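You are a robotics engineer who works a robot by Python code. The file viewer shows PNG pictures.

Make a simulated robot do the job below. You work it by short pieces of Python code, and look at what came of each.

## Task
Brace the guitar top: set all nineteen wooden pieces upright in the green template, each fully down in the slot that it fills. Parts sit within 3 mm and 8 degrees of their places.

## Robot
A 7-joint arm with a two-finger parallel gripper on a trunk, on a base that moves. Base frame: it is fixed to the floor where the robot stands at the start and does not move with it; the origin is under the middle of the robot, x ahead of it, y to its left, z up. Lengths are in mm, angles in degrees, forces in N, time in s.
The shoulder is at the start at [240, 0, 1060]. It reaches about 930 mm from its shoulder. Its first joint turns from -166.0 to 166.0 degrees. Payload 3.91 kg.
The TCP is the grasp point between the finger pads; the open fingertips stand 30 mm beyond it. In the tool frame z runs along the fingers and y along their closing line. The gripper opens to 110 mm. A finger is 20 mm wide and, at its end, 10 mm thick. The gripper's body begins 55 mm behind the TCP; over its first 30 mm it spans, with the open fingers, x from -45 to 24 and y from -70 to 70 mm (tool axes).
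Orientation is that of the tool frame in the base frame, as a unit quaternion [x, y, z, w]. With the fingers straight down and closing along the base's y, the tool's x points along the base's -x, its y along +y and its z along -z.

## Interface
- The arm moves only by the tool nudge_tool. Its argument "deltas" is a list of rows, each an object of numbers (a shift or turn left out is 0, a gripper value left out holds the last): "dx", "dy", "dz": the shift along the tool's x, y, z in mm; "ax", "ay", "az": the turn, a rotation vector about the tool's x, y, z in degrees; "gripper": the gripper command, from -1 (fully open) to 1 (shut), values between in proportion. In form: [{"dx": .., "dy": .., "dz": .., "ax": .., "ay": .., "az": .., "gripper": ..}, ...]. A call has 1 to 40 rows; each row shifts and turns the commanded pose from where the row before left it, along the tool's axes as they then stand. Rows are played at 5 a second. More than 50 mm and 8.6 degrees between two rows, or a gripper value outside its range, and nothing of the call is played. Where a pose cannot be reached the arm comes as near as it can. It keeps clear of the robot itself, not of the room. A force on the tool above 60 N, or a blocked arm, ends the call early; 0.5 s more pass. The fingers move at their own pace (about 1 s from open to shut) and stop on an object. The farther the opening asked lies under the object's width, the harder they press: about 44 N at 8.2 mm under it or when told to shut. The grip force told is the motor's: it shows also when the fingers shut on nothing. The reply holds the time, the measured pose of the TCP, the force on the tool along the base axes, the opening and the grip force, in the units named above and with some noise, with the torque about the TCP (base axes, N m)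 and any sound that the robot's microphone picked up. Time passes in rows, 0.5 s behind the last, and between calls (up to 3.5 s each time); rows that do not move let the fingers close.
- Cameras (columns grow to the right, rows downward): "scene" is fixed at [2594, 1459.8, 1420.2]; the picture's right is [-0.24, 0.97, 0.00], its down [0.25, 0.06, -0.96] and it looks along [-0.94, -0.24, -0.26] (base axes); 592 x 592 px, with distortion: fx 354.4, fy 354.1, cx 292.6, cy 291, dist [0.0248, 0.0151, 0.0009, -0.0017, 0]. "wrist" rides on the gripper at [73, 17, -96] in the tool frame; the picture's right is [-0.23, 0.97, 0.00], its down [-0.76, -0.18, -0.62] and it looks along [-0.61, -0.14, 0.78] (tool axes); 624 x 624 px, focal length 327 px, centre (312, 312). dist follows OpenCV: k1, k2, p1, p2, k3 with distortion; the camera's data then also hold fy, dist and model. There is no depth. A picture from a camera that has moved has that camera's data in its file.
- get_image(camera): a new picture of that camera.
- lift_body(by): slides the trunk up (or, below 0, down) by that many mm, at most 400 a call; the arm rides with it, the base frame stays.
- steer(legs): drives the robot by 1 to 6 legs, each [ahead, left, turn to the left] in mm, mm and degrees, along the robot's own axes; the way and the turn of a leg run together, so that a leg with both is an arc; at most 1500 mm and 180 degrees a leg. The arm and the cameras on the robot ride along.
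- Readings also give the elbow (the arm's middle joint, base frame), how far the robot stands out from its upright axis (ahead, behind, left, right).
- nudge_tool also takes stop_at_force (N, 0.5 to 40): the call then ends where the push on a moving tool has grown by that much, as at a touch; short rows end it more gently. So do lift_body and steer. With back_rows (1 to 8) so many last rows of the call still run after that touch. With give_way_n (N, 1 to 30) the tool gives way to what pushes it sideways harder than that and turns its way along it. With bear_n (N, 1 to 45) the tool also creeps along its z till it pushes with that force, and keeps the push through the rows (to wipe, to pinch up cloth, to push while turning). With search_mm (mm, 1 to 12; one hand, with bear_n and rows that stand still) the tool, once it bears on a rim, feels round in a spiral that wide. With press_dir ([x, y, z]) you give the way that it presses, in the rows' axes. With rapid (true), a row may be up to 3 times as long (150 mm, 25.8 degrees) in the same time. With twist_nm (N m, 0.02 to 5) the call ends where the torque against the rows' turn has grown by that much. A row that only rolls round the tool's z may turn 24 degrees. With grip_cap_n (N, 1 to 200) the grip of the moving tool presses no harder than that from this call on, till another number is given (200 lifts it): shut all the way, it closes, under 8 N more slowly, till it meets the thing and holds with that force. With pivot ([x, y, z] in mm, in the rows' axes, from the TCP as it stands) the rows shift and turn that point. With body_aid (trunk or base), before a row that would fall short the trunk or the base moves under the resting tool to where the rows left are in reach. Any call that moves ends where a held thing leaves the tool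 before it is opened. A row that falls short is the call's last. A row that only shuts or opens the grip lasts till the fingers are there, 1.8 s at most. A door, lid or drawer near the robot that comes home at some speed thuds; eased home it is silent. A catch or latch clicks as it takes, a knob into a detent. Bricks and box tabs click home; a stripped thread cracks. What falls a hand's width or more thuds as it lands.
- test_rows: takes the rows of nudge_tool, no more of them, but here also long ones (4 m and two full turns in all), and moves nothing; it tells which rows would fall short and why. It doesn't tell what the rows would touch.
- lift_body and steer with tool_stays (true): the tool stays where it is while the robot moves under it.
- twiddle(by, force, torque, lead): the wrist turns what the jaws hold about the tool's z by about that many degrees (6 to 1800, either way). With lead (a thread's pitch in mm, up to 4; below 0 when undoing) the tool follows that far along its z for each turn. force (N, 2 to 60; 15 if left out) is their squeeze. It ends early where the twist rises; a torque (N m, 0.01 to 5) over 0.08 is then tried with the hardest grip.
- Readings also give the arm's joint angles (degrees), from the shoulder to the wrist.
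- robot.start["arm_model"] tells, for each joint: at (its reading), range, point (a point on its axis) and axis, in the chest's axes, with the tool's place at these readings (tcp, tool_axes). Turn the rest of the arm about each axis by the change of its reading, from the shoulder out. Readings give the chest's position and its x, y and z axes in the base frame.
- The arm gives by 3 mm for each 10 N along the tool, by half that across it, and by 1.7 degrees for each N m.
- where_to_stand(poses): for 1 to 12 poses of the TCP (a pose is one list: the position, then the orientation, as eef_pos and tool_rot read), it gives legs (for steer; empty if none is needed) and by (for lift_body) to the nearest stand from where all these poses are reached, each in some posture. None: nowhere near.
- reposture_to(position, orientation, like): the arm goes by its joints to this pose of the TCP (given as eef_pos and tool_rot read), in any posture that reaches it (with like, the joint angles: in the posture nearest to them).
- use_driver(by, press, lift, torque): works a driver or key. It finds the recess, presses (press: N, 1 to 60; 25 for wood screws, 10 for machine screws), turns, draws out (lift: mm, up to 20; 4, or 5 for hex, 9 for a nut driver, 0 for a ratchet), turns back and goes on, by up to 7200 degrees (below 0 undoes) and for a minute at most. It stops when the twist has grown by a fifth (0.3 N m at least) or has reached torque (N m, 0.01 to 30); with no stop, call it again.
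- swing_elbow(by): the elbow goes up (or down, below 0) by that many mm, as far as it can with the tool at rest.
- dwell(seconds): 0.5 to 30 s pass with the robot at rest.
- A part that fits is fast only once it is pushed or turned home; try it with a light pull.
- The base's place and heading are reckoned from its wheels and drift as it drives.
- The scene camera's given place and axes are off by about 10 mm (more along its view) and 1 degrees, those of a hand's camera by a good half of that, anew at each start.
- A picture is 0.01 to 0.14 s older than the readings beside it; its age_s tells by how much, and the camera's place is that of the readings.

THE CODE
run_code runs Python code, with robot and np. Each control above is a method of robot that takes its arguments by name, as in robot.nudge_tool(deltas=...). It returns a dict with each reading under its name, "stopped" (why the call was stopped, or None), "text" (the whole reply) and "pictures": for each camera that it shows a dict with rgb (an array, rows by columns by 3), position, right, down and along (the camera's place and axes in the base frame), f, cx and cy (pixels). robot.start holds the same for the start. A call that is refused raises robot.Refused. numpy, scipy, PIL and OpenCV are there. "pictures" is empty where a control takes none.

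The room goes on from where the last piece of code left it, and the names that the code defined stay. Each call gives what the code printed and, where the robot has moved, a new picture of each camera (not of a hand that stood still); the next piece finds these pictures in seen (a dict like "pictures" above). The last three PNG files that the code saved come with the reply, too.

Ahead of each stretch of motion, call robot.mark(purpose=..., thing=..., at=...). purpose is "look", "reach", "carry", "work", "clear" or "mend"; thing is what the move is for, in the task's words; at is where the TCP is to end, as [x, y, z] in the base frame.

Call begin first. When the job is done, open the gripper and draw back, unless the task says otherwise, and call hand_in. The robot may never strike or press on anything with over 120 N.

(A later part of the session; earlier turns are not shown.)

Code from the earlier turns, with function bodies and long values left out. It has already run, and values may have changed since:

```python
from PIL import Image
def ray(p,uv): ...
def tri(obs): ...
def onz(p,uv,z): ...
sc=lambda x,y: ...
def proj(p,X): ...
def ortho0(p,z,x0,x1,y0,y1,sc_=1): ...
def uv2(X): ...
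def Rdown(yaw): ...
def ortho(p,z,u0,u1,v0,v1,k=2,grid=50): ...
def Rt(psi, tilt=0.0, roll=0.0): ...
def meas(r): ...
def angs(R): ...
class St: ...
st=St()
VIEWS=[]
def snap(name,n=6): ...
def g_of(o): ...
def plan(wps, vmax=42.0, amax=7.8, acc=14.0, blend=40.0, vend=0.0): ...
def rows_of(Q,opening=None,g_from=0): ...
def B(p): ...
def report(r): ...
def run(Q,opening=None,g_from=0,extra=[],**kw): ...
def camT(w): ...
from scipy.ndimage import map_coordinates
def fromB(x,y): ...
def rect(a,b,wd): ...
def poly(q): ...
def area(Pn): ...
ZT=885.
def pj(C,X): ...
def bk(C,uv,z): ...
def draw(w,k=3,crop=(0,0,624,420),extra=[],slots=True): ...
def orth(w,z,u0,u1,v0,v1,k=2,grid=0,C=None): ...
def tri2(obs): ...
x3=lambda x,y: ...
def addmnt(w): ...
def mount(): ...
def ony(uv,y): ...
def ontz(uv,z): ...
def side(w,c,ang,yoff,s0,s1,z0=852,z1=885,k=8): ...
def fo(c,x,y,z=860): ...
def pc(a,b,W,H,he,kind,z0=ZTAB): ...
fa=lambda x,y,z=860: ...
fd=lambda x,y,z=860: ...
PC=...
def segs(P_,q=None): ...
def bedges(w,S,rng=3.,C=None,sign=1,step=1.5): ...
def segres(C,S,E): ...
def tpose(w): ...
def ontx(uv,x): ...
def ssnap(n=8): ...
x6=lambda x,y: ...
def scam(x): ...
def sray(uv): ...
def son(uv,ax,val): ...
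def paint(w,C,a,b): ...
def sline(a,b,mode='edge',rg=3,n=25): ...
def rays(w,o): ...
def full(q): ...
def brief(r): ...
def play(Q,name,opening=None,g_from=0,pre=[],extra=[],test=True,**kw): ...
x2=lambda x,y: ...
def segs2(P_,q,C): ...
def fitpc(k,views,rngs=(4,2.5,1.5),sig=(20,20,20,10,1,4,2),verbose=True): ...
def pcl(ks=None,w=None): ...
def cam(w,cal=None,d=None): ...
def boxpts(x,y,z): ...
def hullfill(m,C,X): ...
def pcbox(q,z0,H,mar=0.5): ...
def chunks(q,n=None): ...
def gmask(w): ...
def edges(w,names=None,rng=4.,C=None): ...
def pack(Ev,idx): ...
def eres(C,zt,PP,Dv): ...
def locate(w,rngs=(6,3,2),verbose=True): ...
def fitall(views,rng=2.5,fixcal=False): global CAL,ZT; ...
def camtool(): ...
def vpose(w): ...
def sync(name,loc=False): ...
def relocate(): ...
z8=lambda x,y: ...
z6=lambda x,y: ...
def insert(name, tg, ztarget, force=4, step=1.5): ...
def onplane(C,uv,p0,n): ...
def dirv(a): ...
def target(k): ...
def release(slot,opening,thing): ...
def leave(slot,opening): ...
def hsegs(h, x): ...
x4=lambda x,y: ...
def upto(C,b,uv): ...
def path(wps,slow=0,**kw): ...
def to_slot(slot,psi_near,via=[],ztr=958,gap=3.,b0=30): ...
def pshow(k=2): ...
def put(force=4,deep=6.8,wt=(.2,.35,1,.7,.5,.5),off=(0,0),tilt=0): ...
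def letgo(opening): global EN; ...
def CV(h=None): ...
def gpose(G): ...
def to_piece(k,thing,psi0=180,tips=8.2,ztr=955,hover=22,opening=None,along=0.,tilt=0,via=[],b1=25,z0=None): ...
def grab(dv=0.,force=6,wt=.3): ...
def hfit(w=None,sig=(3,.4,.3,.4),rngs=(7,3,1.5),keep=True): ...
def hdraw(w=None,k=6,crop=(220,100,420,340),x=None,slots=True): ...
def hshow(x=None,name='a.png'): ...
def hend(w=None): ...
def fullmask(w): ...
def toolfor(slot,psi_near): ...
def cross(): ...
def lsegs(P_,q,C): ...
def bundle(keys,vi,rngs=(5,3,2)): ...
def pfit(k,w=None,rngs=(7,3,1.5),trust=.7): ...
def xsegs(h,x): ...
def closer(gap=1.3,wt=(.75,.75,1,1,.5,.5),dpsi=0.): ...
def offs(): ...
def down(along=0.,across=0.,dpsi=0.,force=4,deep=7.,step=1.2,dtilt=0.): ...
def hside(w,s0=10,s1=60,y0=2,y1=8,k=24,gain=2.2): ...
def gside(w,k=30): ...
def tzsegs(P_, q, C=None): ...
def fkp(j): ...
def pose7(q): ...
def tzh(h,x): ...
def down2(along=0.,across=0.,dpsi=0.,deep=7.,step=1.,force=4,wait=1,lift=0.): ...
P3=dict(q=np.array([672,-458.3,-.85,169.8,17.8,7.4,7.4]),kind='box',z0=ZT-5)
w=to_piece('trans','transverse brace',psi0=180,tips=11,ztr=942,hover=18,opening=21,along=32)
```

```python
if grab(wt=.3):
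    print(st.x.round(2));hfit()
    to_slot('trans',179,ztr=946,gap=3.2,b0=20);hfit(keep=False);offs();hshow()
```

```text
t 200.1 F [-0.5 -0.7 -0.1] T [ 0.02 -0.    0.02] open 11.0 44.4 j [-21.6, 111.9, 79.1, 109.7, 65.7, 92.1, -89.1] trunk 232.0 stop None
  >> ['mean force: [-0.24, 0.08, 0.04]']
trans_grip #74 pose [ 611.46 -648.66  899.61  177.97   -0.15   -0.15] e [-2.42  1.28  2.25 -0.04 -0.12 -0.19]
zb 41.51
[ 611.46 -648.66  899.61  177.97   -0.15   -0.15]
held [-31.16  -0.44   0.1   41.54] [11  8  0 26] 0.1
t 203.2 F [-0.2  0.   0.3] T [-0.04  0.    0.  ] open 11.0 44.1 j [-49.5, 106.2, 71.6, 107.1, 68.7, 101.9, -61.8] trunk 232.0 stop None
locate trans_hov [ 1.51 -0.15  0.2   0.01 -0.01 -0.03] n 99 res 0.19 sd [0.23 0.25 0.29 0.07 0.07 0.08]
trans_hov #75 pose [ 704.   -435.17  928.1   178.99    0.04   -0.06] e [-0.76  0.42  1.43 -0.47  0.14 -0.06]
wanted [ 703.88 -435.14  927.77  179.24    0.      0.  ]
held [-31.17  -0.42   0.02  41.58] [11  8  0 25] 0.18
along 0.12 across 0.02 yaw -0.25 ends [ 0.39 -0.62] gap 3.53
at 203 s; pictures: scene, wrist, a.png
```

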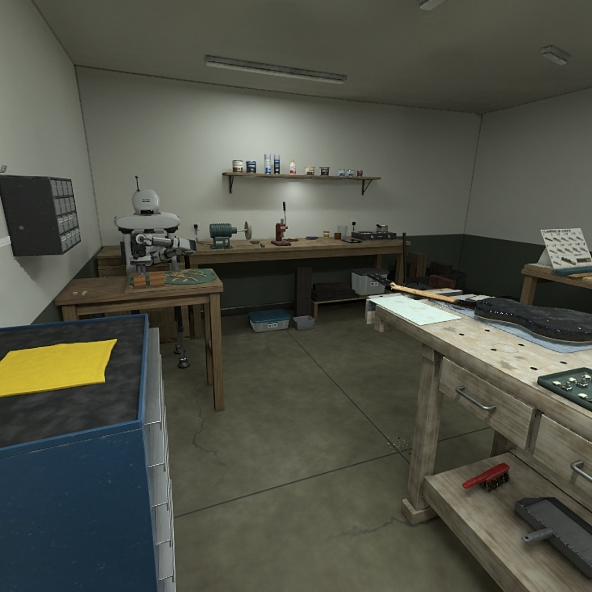

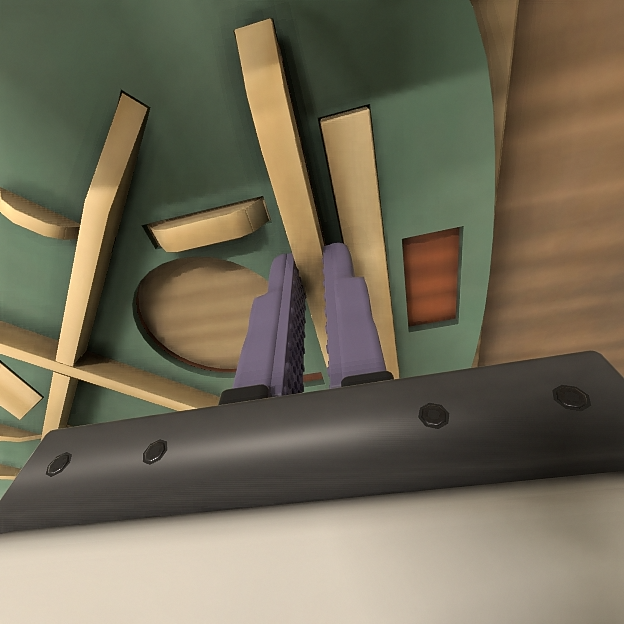

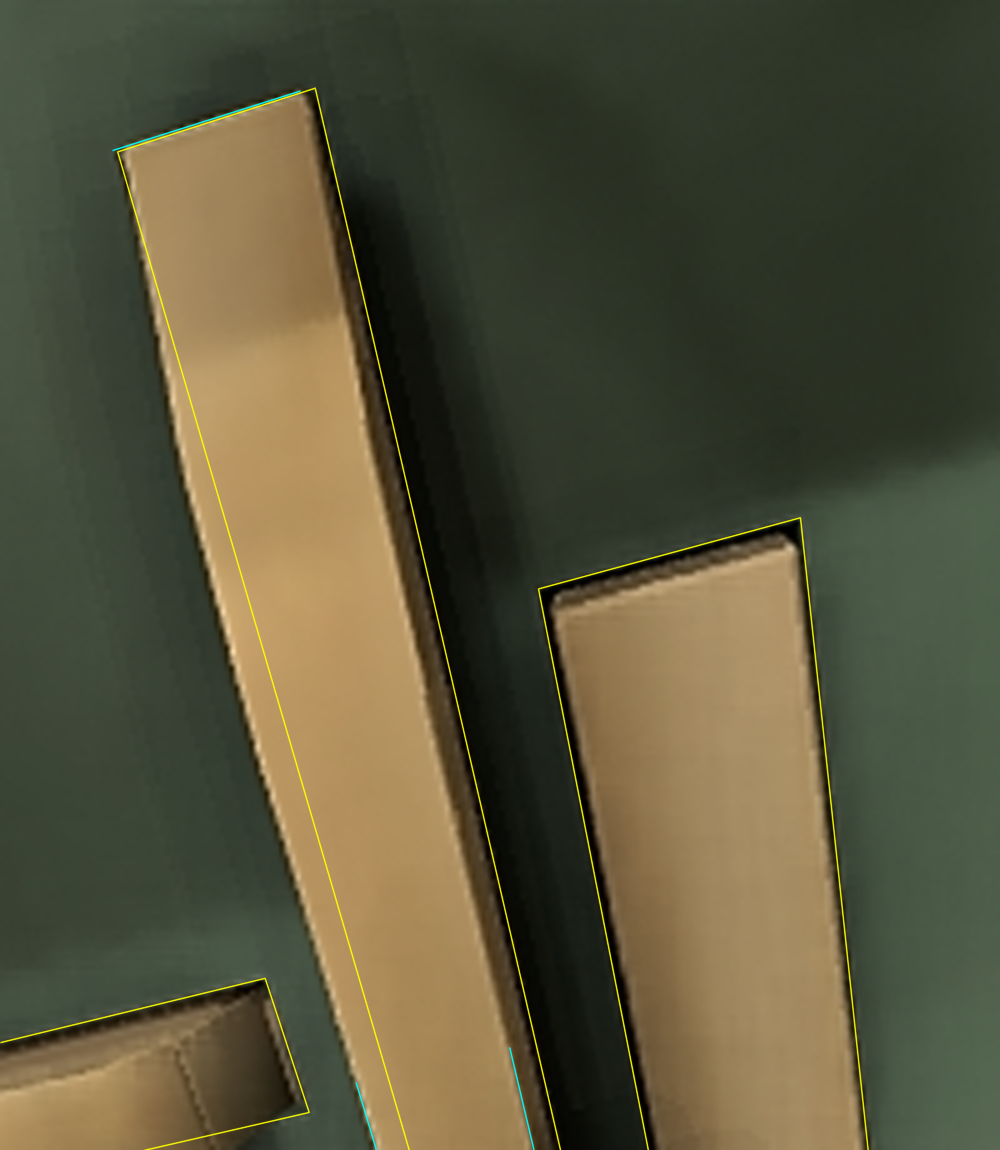

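```python
h=st.held;C=CV()
def prof(w,x,z,ys):
    g=w['rgb'].astype(float)@np.array([.5,.4,.1]);X,Y=np.meshgrid(x+np.linspace(-3,3,13),ys);uv=pj(C,np.stack([X,Y,np.full_like(X,z)],-1));return map_coordinates(g,[uv[...,1],uv[...,0]],order=1).mean(1)
ys=np.arange(2,9,.1)
for w_ in (VIEWS[-2],VIEWS[-1]):
    o=[]
    for x in range(18,82,7):
        p=prof(w_,x,h['zb'],ys);d=-(p[4:]-p[:-4]);yy=ys[2:-2];m=yy>4.6;j=np.argmax(d*m);sl=slice(j-4,j+5);wt=np.maximum(d[sl]-d[j]*.5,0);o.append((x,(wt@yy[sl])/wt.sum(),d[j]))
    o=np.array(o);print(o.round(2).T);k_=np.polyfit(o[:,0],o[:,1],1);print(np.degrees(k_[0]),k_[1])
Image.fromarray(np.vstack([hside(w_,12,86,-9,9,k=20,gain=1.6) for w_ in VIEWS[-2:]])).save('a.png')
```

```text
[[18.   25.   32.   39.   46.   53.   60.   67.   74.   81.  ]
 [ 5.84  5.83  5.88  5.89  5.91  4.42  4.5   4.74  5.13  5.55]
 [36.34 37.   37.92 37.98 35.87 64.49 81.4  78.69 87.52 87.86]]
-0.9370315160703834 6.175978861542627
[[18.   25.   32.   39.   46.   53.   60.   67.   74.   81.  ]
 [ 5.81  5.82  5.81  5.81  5.83  5.86  4.41  4.59  4.97  5.49]
 [39.11 44.47 43.66 40.63 41.71 43.1  53.2  74.89 59.87 48.86]]
-0.9408807821210167 6.253078502494501
at 203 s; pictures: a.png
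```

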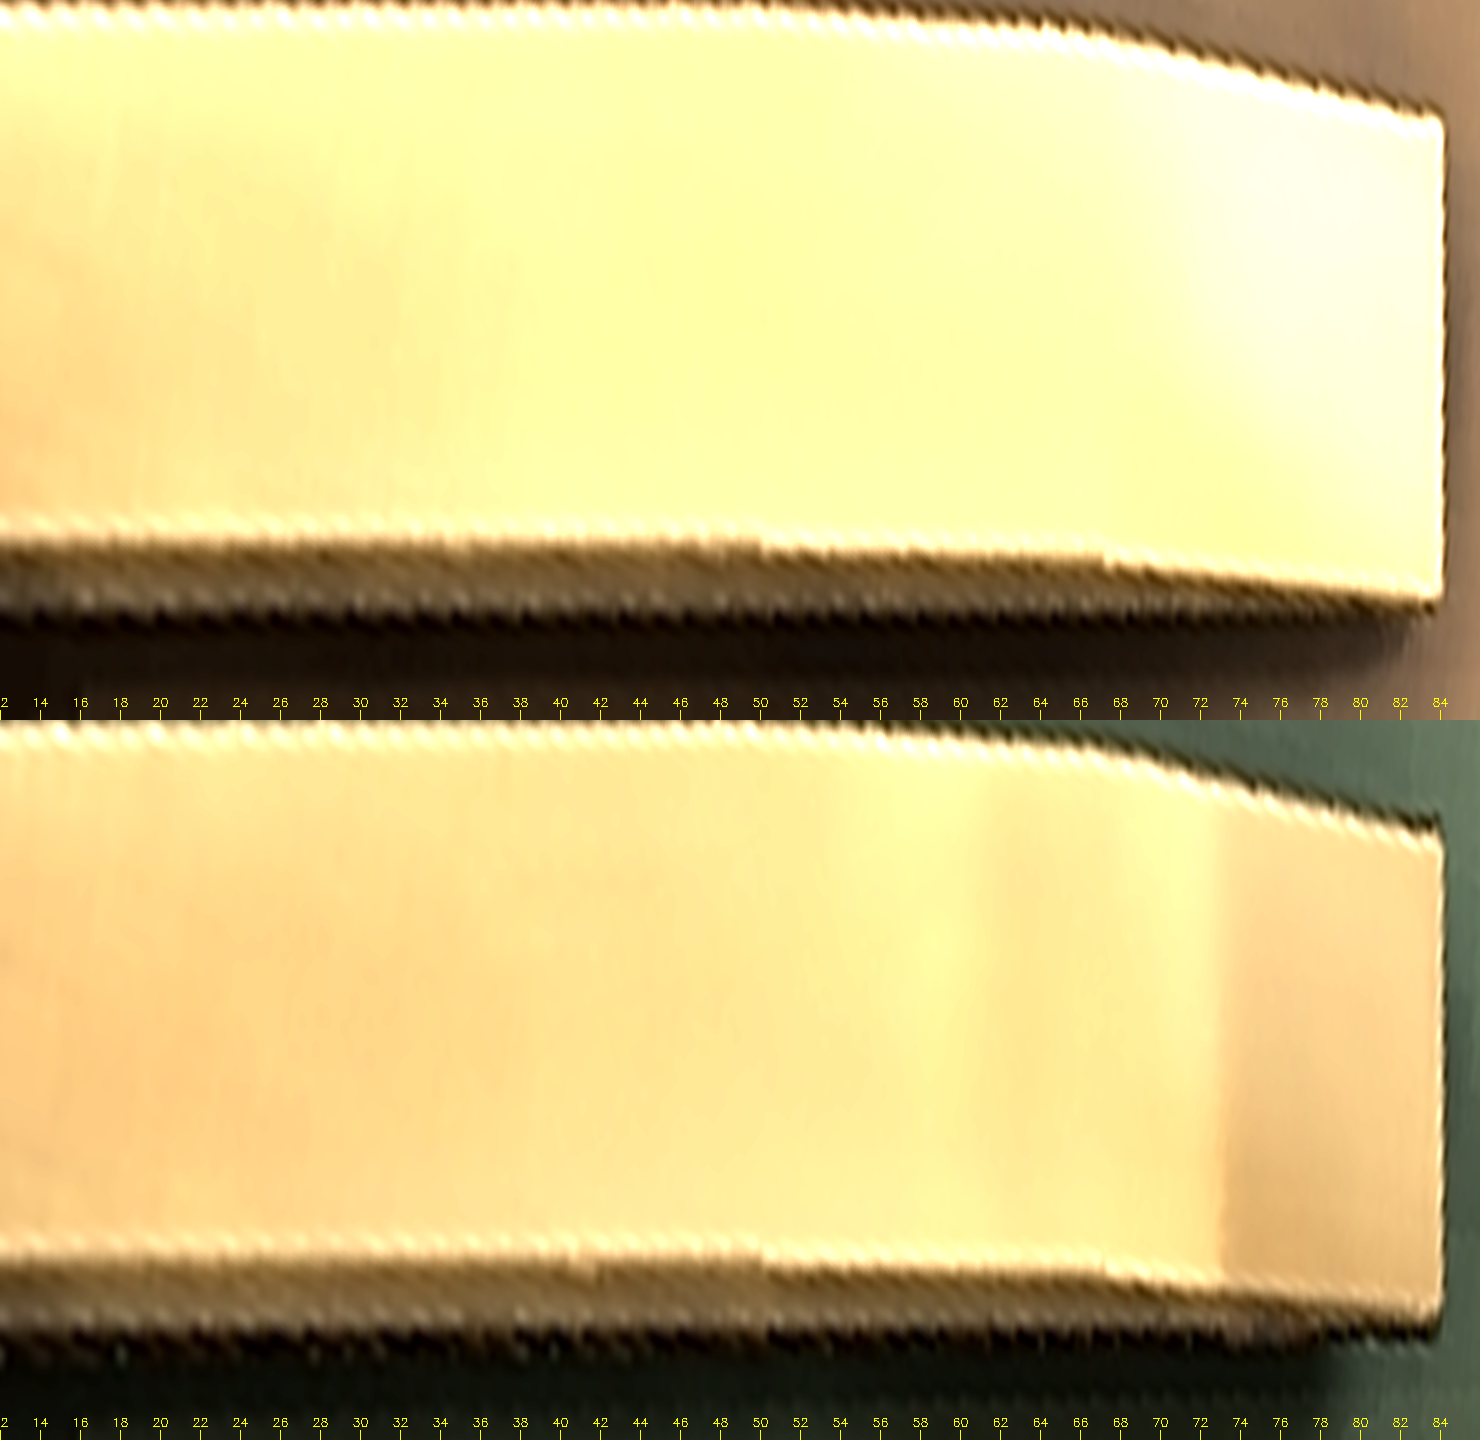

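```python
st.held['dy']=-.36;st.held['dpsi']=.08;offs()
w=down2(along=-.1,across=0,dpsi=.17,deep=7,step=1.1,force=4,wait=1)
hfit(keep=False);hshow()
```

```text
along 0.12 across 0.09 yaw -0.23 ends [ 0.42 -0.49] gap 3.53
t 206.0 F [ 0.2  1.  -0.5] T [ 0.03 -0.01 -0.03] open 11.0 44.3 j [-49.8, 105.7, 72.3, 107.8, 69.1, 101.3, -62.4] trunk 232.0 stop stopped in row 11: the force on the tool changed by as much as was asked; the commanded pose now lies on the row's line, as far along as the tool got
  >> ["stopped in row 11: the force on the tool changed by as much as was asked; the commanded pose now lies on the row's line, as far along as the tool got"]
locate trans_in [ 0.03 -0.15 -0.    0.    0.01  0.01] n 91 res 0.19 sd [0.2  0.22 0.26 0.07 0.07 0.06]
trans_in #76 pose [ 703.31 -434.8   919.94  179.41   -0.14   -0.04] e [-1.34  0.78  3.79 -0.23 -0.04 -0.04]
along -0.57 across -0.26 yaw 0.19 ends [-0.53  0.21] gap -4.64
held [-31.15  -0.37  -0.02  41.53] [10  8  0 25] 0.16
at 206 s; pictures: scene, wrist, a.png
```

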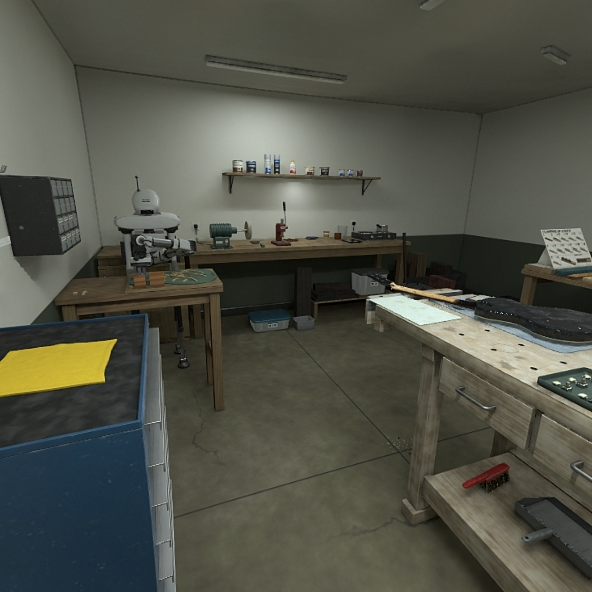

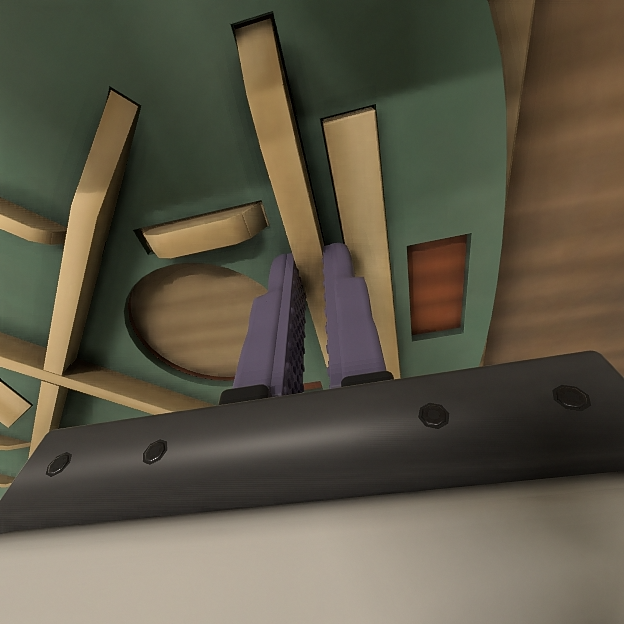

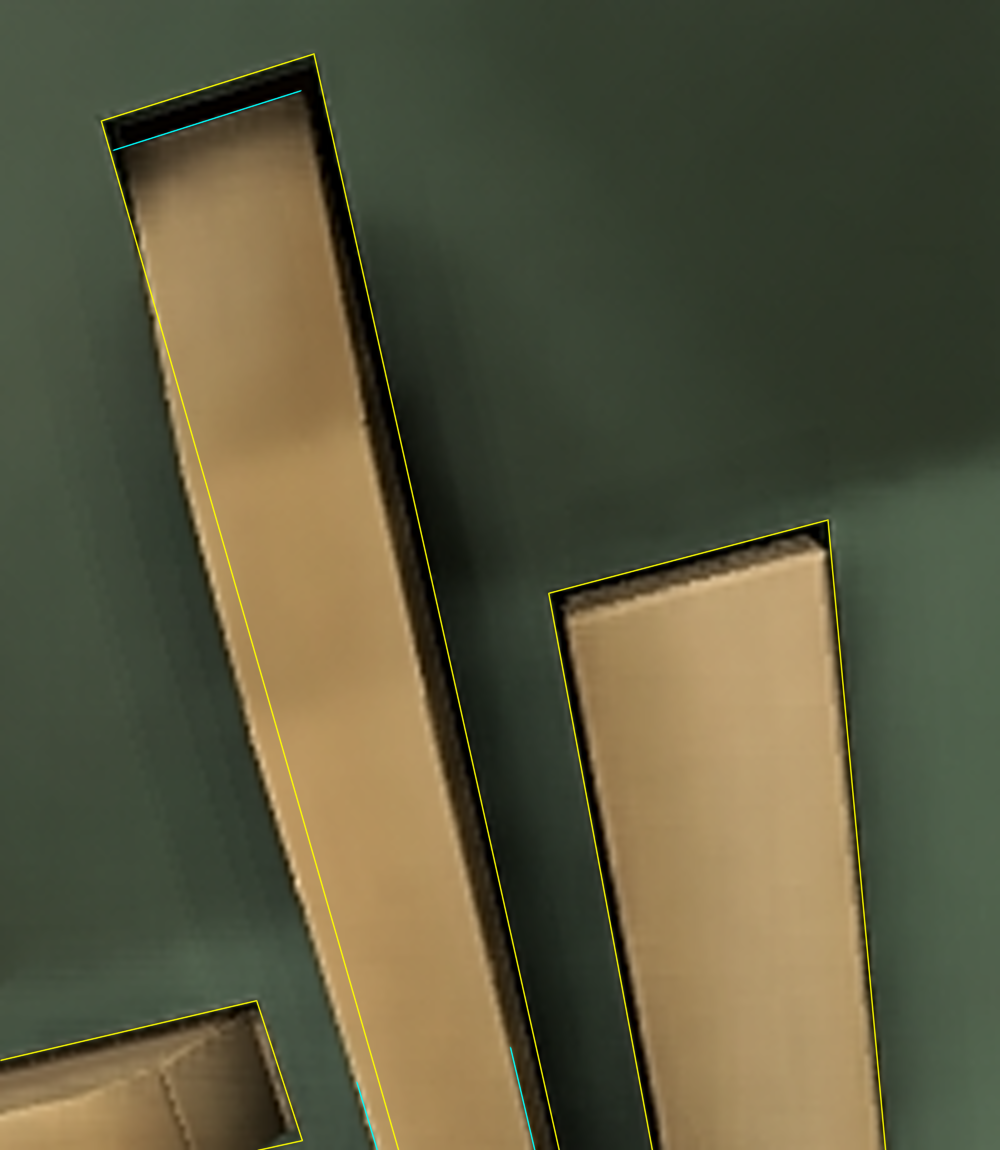

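```python
del PC['trans'];letgo(17.5)
PC['hb']['q']=np.array([834.5,-720.2,-10.6,55.6,10.9,14.2,3.2])
w=to_piece('hb','sound-hole brace',psi0=180,tips=8,ztr=948,hover=24,opening=24,tilt=18)
print(st.r['elbow']);print(pfit('hb'),st.e.round(2));pshow()
```

```text
t 206.7 F [0.  0.9 0.4] T [ 0.05 -0.01  0.01] open 17.9 0.0 j [-49.8, 105.7, 72.3, 107.8, 69.1, 101.3, -62.4] trunk 232.0 stop None
  >> ['mean force: [-0.03, -0.15, 0.33]']
EN [-1.09  0.59  1.1  -0.22  0.1   0.  ]
t 209.5 F [ 0.5 -0.4  0.4] T [-0.03 -0.02  0.03] open 23.8 0.1 j [-4.2, 109.6, 88.0, 71.5, 87.1, 88.7, -58.0] trunk 232.0 stop None
hb_hov #77 pose [ 824.25 -720.1   921.03  169.59   17.59    0.16] e [-2.15 -0.64  0.9  -0.03 -0.31  0.16]
[ 834.5 -720.2  -10.6   55.6   10.9   14.2    3.2]
[717.3, 41.3, 1056.5]
hb [ 835.64 -720.45  -10.89   55.45   10.78   14.19    3.17] [38] 0.13
fit-map [ 1.14 -0.25 -0.29]
True [-2.15 -0.64  0.9  -0.03 -0.31  0.16]
at 210 s; pictures: scene, wrist, a.png
```

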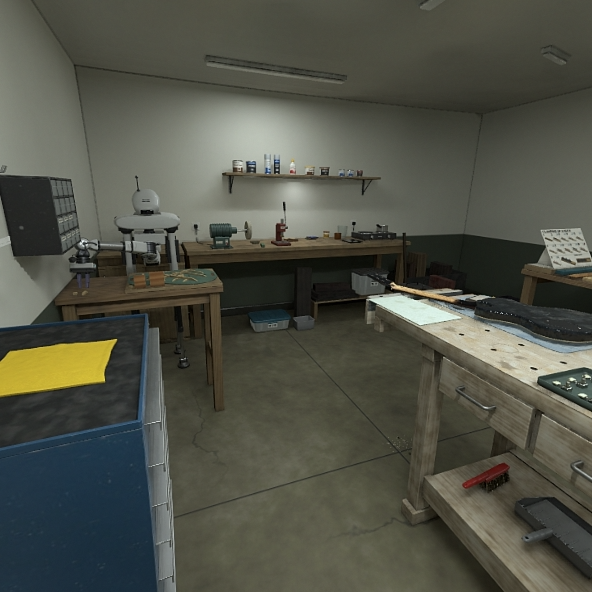

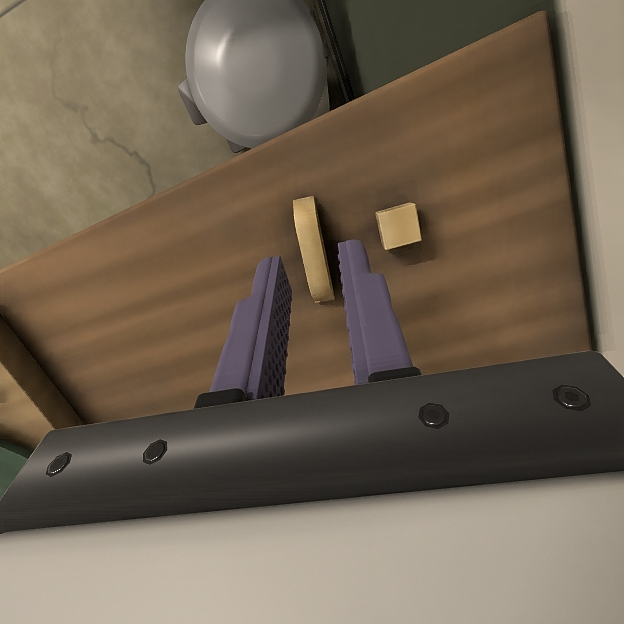

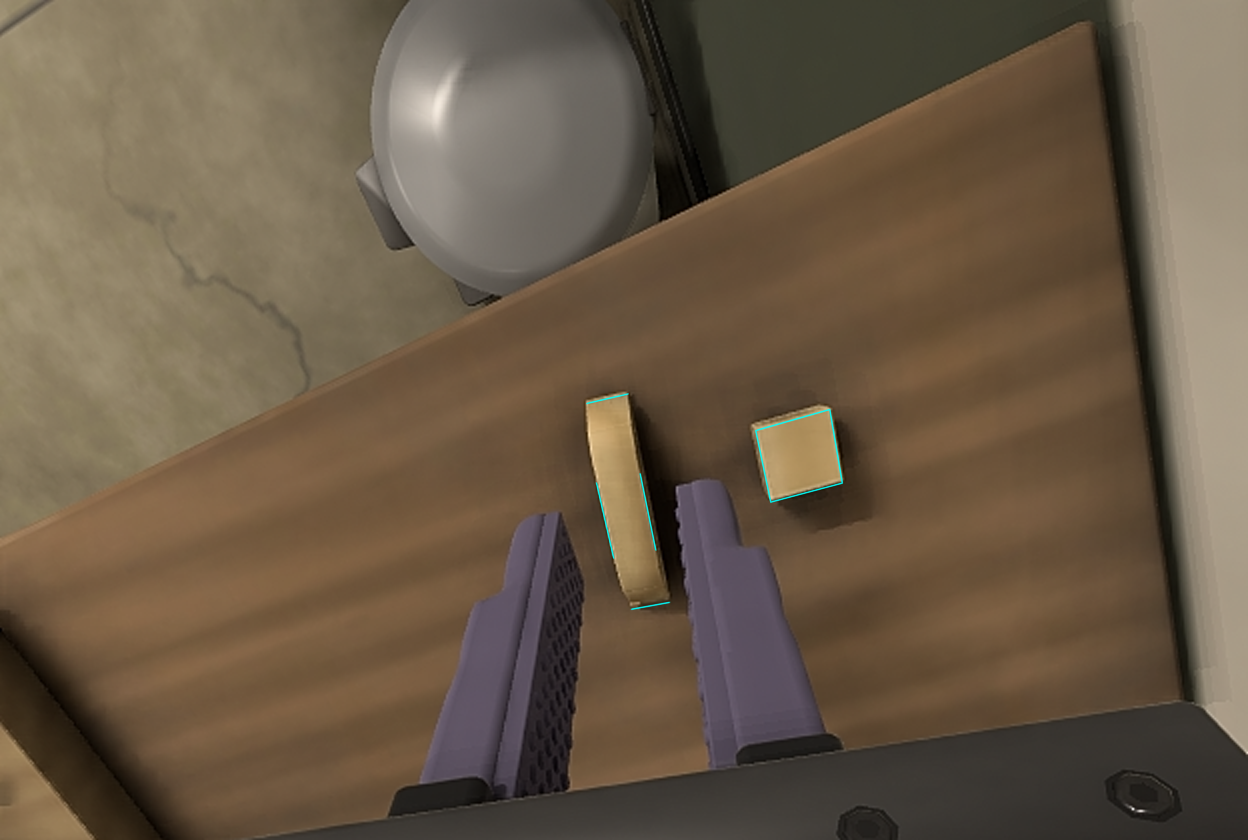

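```python
PC['hb']['q'][0]=835.4
ok=grab(wt=.3);print(ok,st.x.round(2))
if ok:
    st.held['tilt']=st.x[4];hfit();hend();Image.fromarray(hdraw(k=7,crop=(250,170,390,330))).save('a.png')
```

```text
t 211.6 F [-0.1 -0.4 -0.5] T [ 0.01  0.01 -0.03] open 9.6 44.1 j [-5.3, 108.0, 89.0, 74.0, 88.5, 86.4, -59.0] trunk 232.0 stop None
  >> ['mean force: [-0.19, -0.07, -0.23]']
hb_grip #78 pose [ 826.45 -718.71  898.13  169.16   18.24    0.02] e [-1.17  0.44  1.95 -0.32  0.21  0.07]
zb 40.08
True [ 826.45 -718.71  898.13  169.16   18.24    0.02]
held [10.29 -0.38 -0.   40.5 ] [10  0  3] 0.19
end profile (0 at index 10; face spans 0.04 mm) [152 152 153 153 153 150 140 135 141 136 100  71  68  71  73  74  76  77  78  78  79]
at 212 s; pictures: scene, wrist, a.png
```

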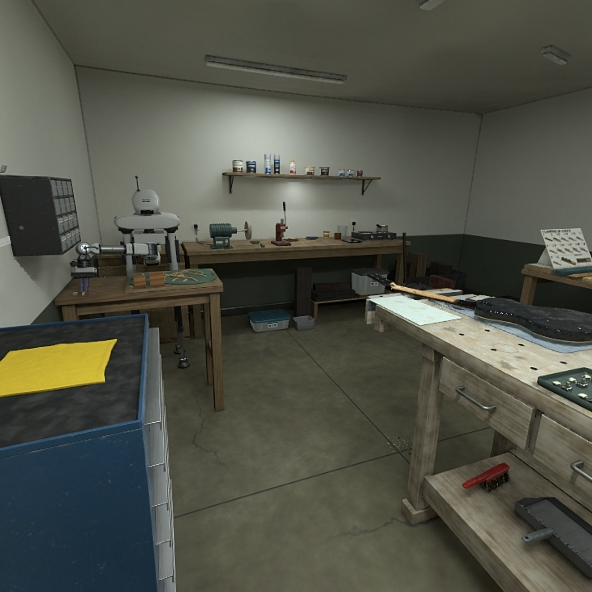

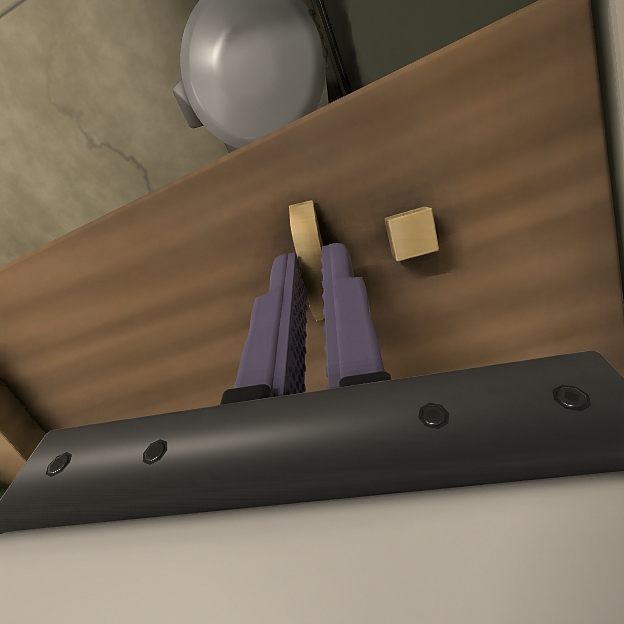

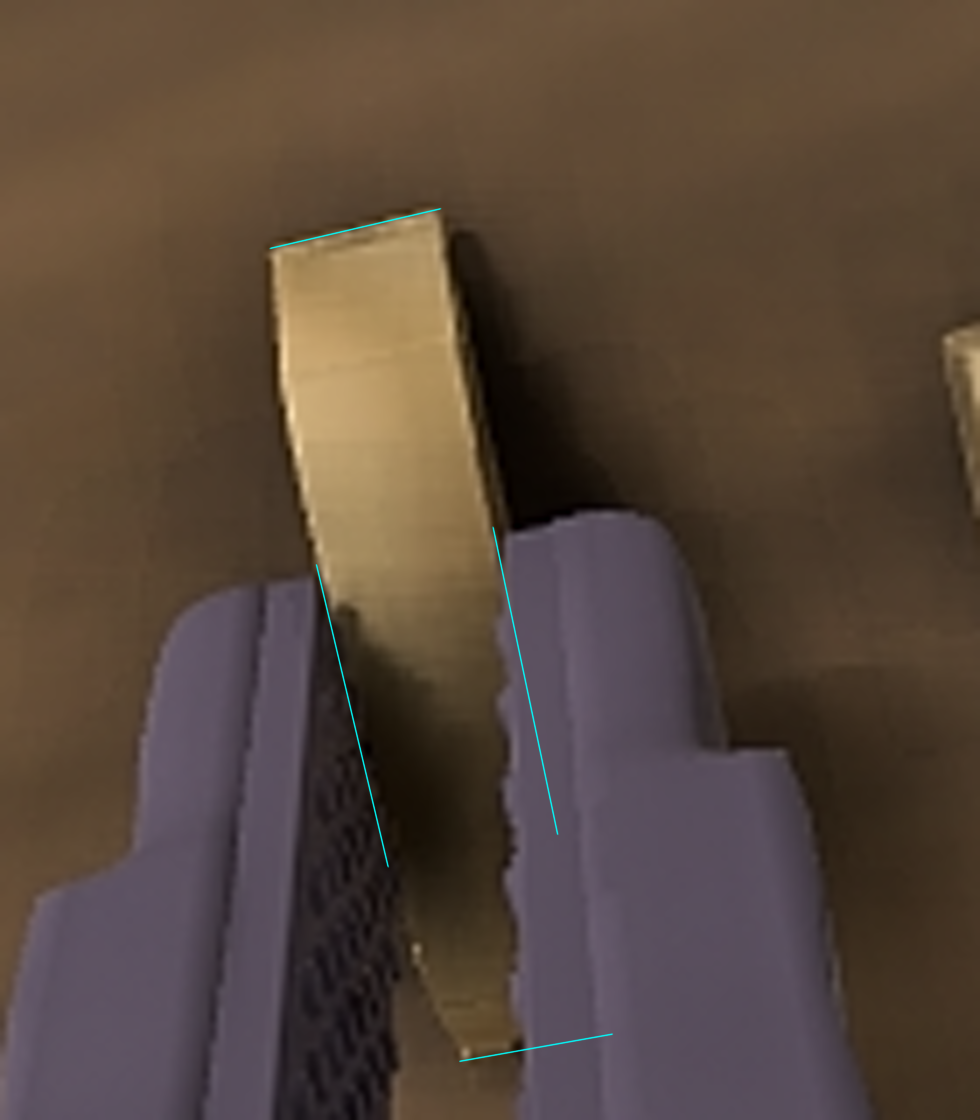

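```python
st.held['L']=55.7;st.held['dx']=10.2;st.zb=st.held['zb']=40.2
to_slot('h2',89,ztr=950,gap=3,b0=24);hfit(keep=False);hend();offs();Image.fromarray(hdraw(k=7,crop=(250,170,390,330))).save('a.png')
```

```text
t 215.6 F [-0.3  0.5  0.2] T [-0.   -0.04  0.03] open 9.6 43.6 j [-68.6, 91.7, 59.3, 123.3, 61.0, 98.6, 28.2] trunk 232.0 stop None
locate h2_hov [-0.67  0.29  0.14  0.01  0.01 -0.  ] n 70 res 0.13 sd [0.24 0.23 0.28 0.08 0.07 0.06]
h2_hov #79 pose [ 616.76 -379.39  926.64   89.25   18.02   -0.26] e [-0.49  1.43  1.48 -0.13 -0.12 -0.26]
wanted [ 616.16 -380.23  926.27   89.16   18.24    0.  ]
held [10.03 -0.38  0.04 40.23] [10  0  3] 0.13
end profile (0 at index 10; face spans 0.04 mm) [ 95  93  92  88  85  97 127 139 124  95  53  27  23  24  24  22  23  37  64  74  70]
along -0.84 across -0.58 yaw 0.09 ends [-0.64 -0.55] gap 3.38
at 216 s; pictures: scene, wrist, a.png
```

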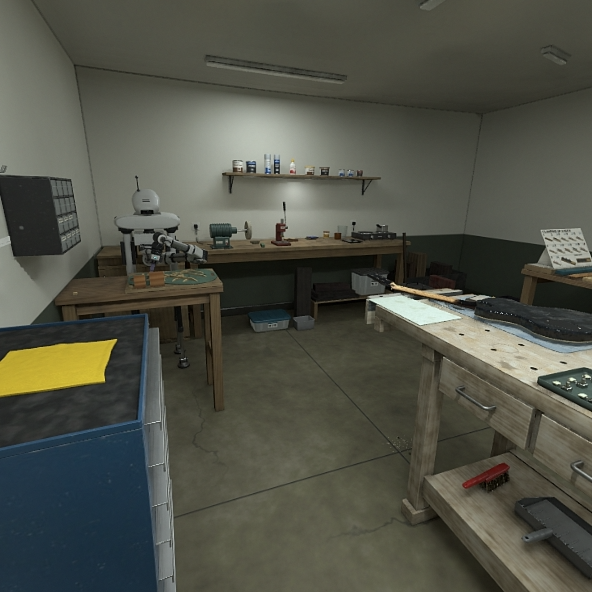

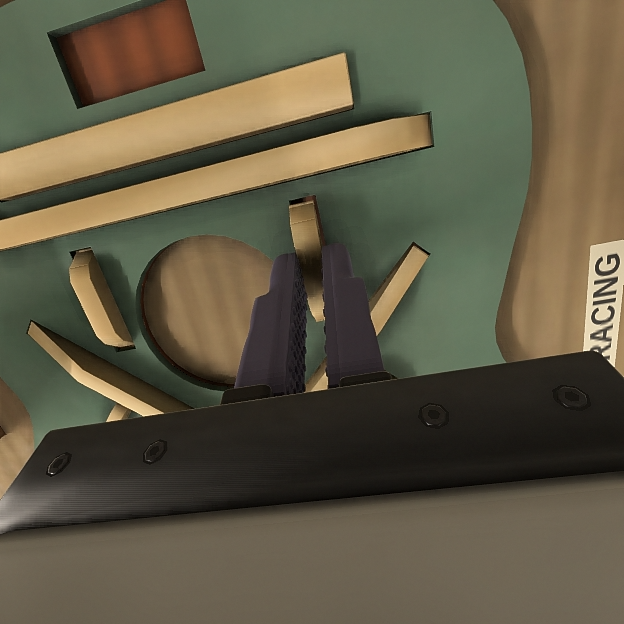

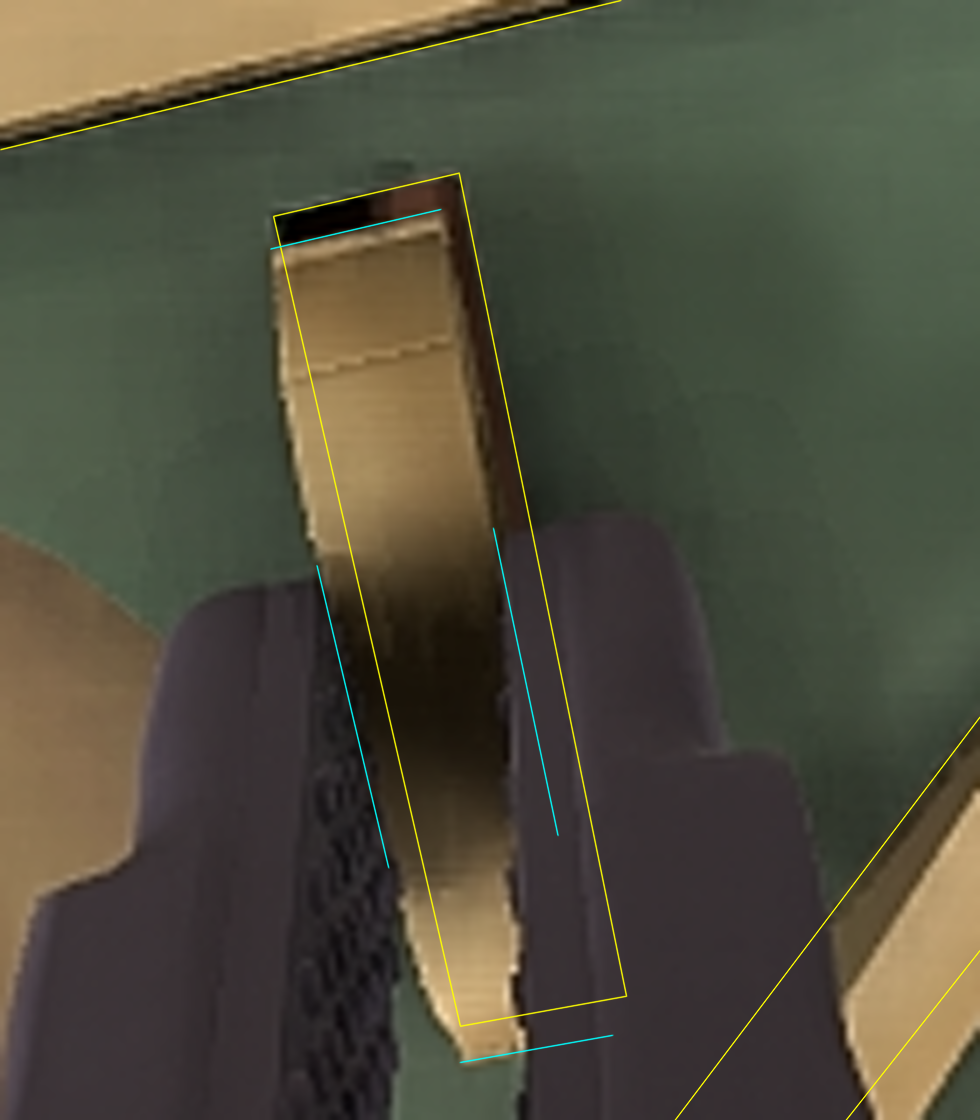

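```python
st.held['dx']=10.1
w=put(wt=(.35,.5,1,.7,.5,.5));offs();Image.fromarray(hdraw(k=7,crop=(250,170,390,330))).save('a.png')
```

```text
hover off [0.6  0.94 0.09]
t 217.2 F [0.5 0.1 0.5] T [ 0.04 -0.02  0.05] open 9.6 44.0 j [-68.7, 91.4, 59.6, 123.6, 61.3, 98.4, 28.2] trunk 232.0 stop stopped in row 6: the force on the tool changed by as much as was asked; the commanded pose now lies on the row's line, as far along as the tool got
  >> ["stopped in row 6: the force on the tool changed by as much as was asked; the commanded pose now lies on the row's line, as far along as the tool got"]
locate h2_in [-0.35  0.47 -0.02  0.02  0.   -0.  ] n 65 res 0.11 sd [0.23 0.25 0.28 0.09 0.07 0.06]
h2_in #80 pose [ 616.62 -379.63  923.71   89.31   18.01   -0.18] e [-0.42  1.71  8.72 -0.01 -0.13 -0.18]
bottom of piece below template top: -0.44 off target [0.46 0.69 0.15]
('h2', array([ 616., -380.]), array([-0.49,  1.43, -0.13]), array([-0.42,  1.71, -0.01]))
along -0.70 across -0.45 yaw 0.15 ends [-0.54 -0.4 ] gap 0.44
at 217 s; pictures: scene, wrist, a.png
```

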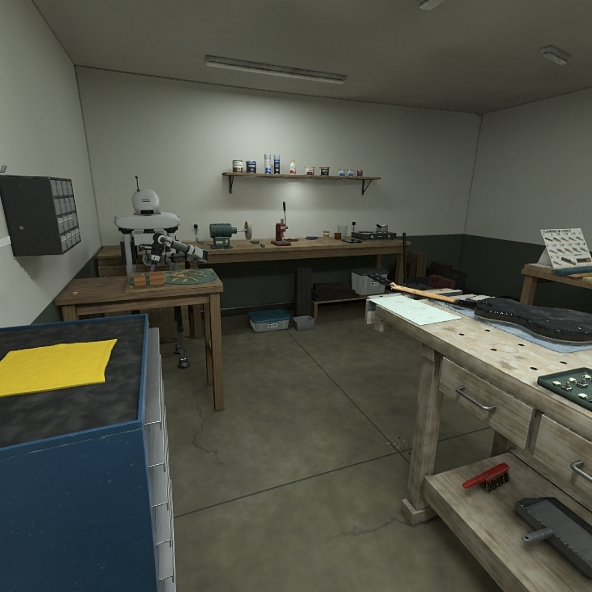

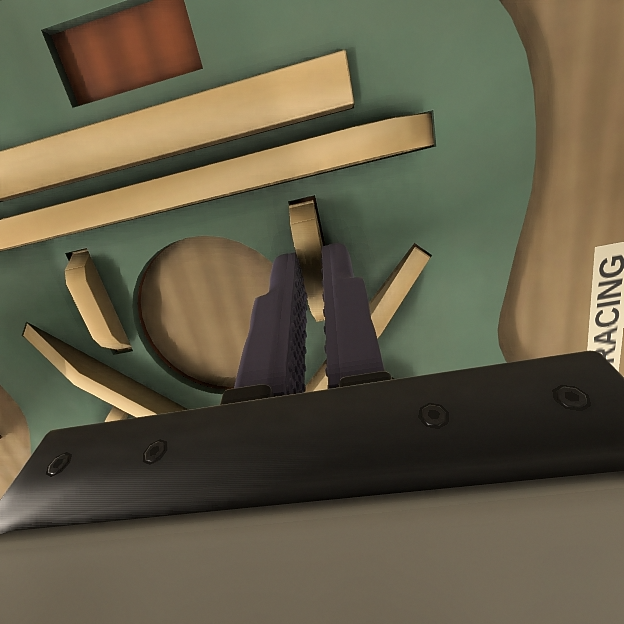

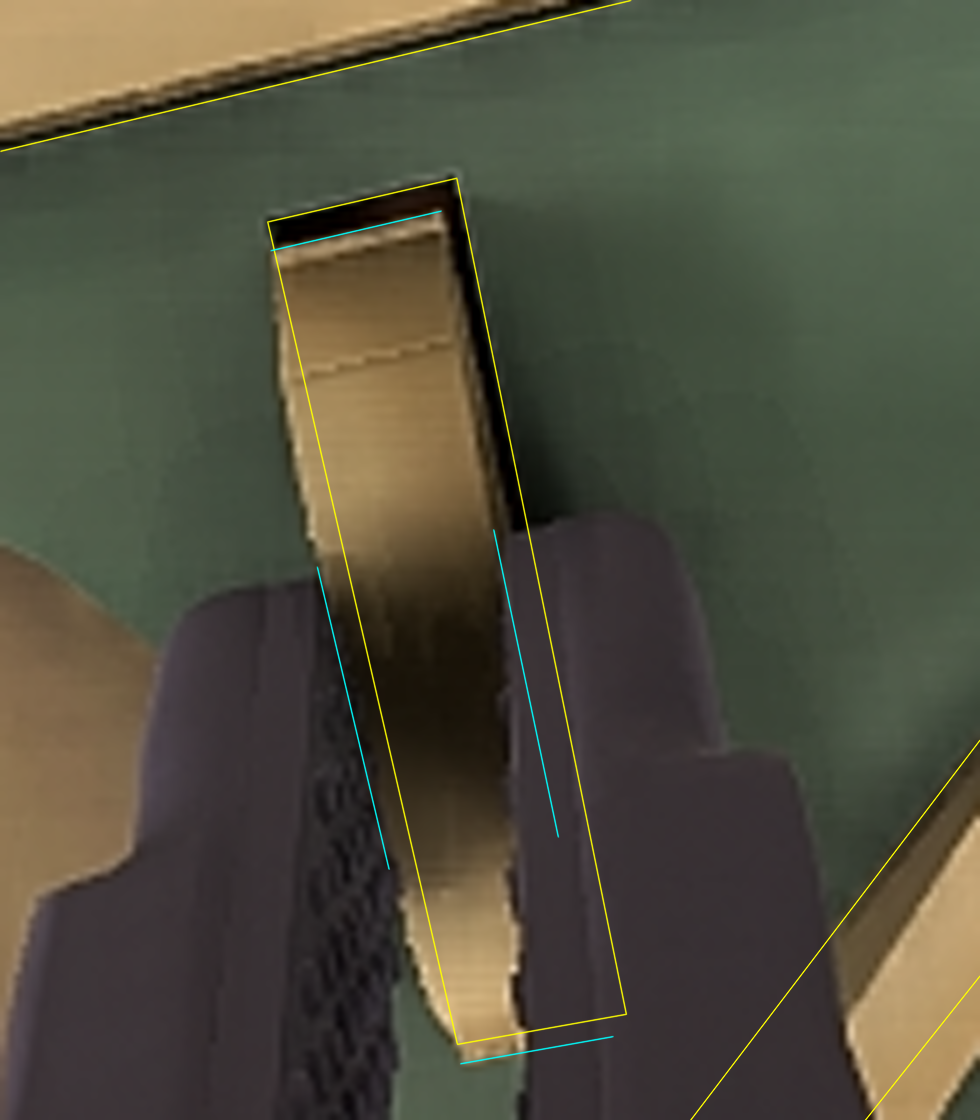

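```python
w=down2(along=.6,across=.25,deep=7,step=1.2,force=4,wait=2,lift=.3);Image.fromarray(hdraw(k=7,crop=(250,170,390,330))).save('a.png')
```

```text
t 219.6 F [-0.4  0.8  0.5] T [ 0.02 -0.01 -0.01] open 9.6 43.8 j [-68.8, 91.0, 60.1, 124.0, 61.9, 98.1, 28.2] trunk 232.0 stop stopped in row 9: the force on the tool changed by as much as was asked; the commanded pose now lies on the row's line, as far along as the tool got
  >> ["stopped in row 9: the force on the tool changed by as much as was asked; the commanded pose now lies on the row's line, as far along as the tool got"]
locate h2_in [-0.42 -0.29 -0.09 -0.    0.01 -0.  ] n 62 res 0.13 sd [0.24 0.21 0.28 0.07 0.08 0.06]
h2_in #81 pose [ 616.42 -380.36  918.81   89.32   18.06   -0.16] e [-0.36  1.57  4.22  0.   -0.08 -0.16]
along 0.03 across -0.26 yaw 0.16 ends [-0.37 -0.21] gap -4.46
at 220 s; pictures: scene, wrist, a.png
```

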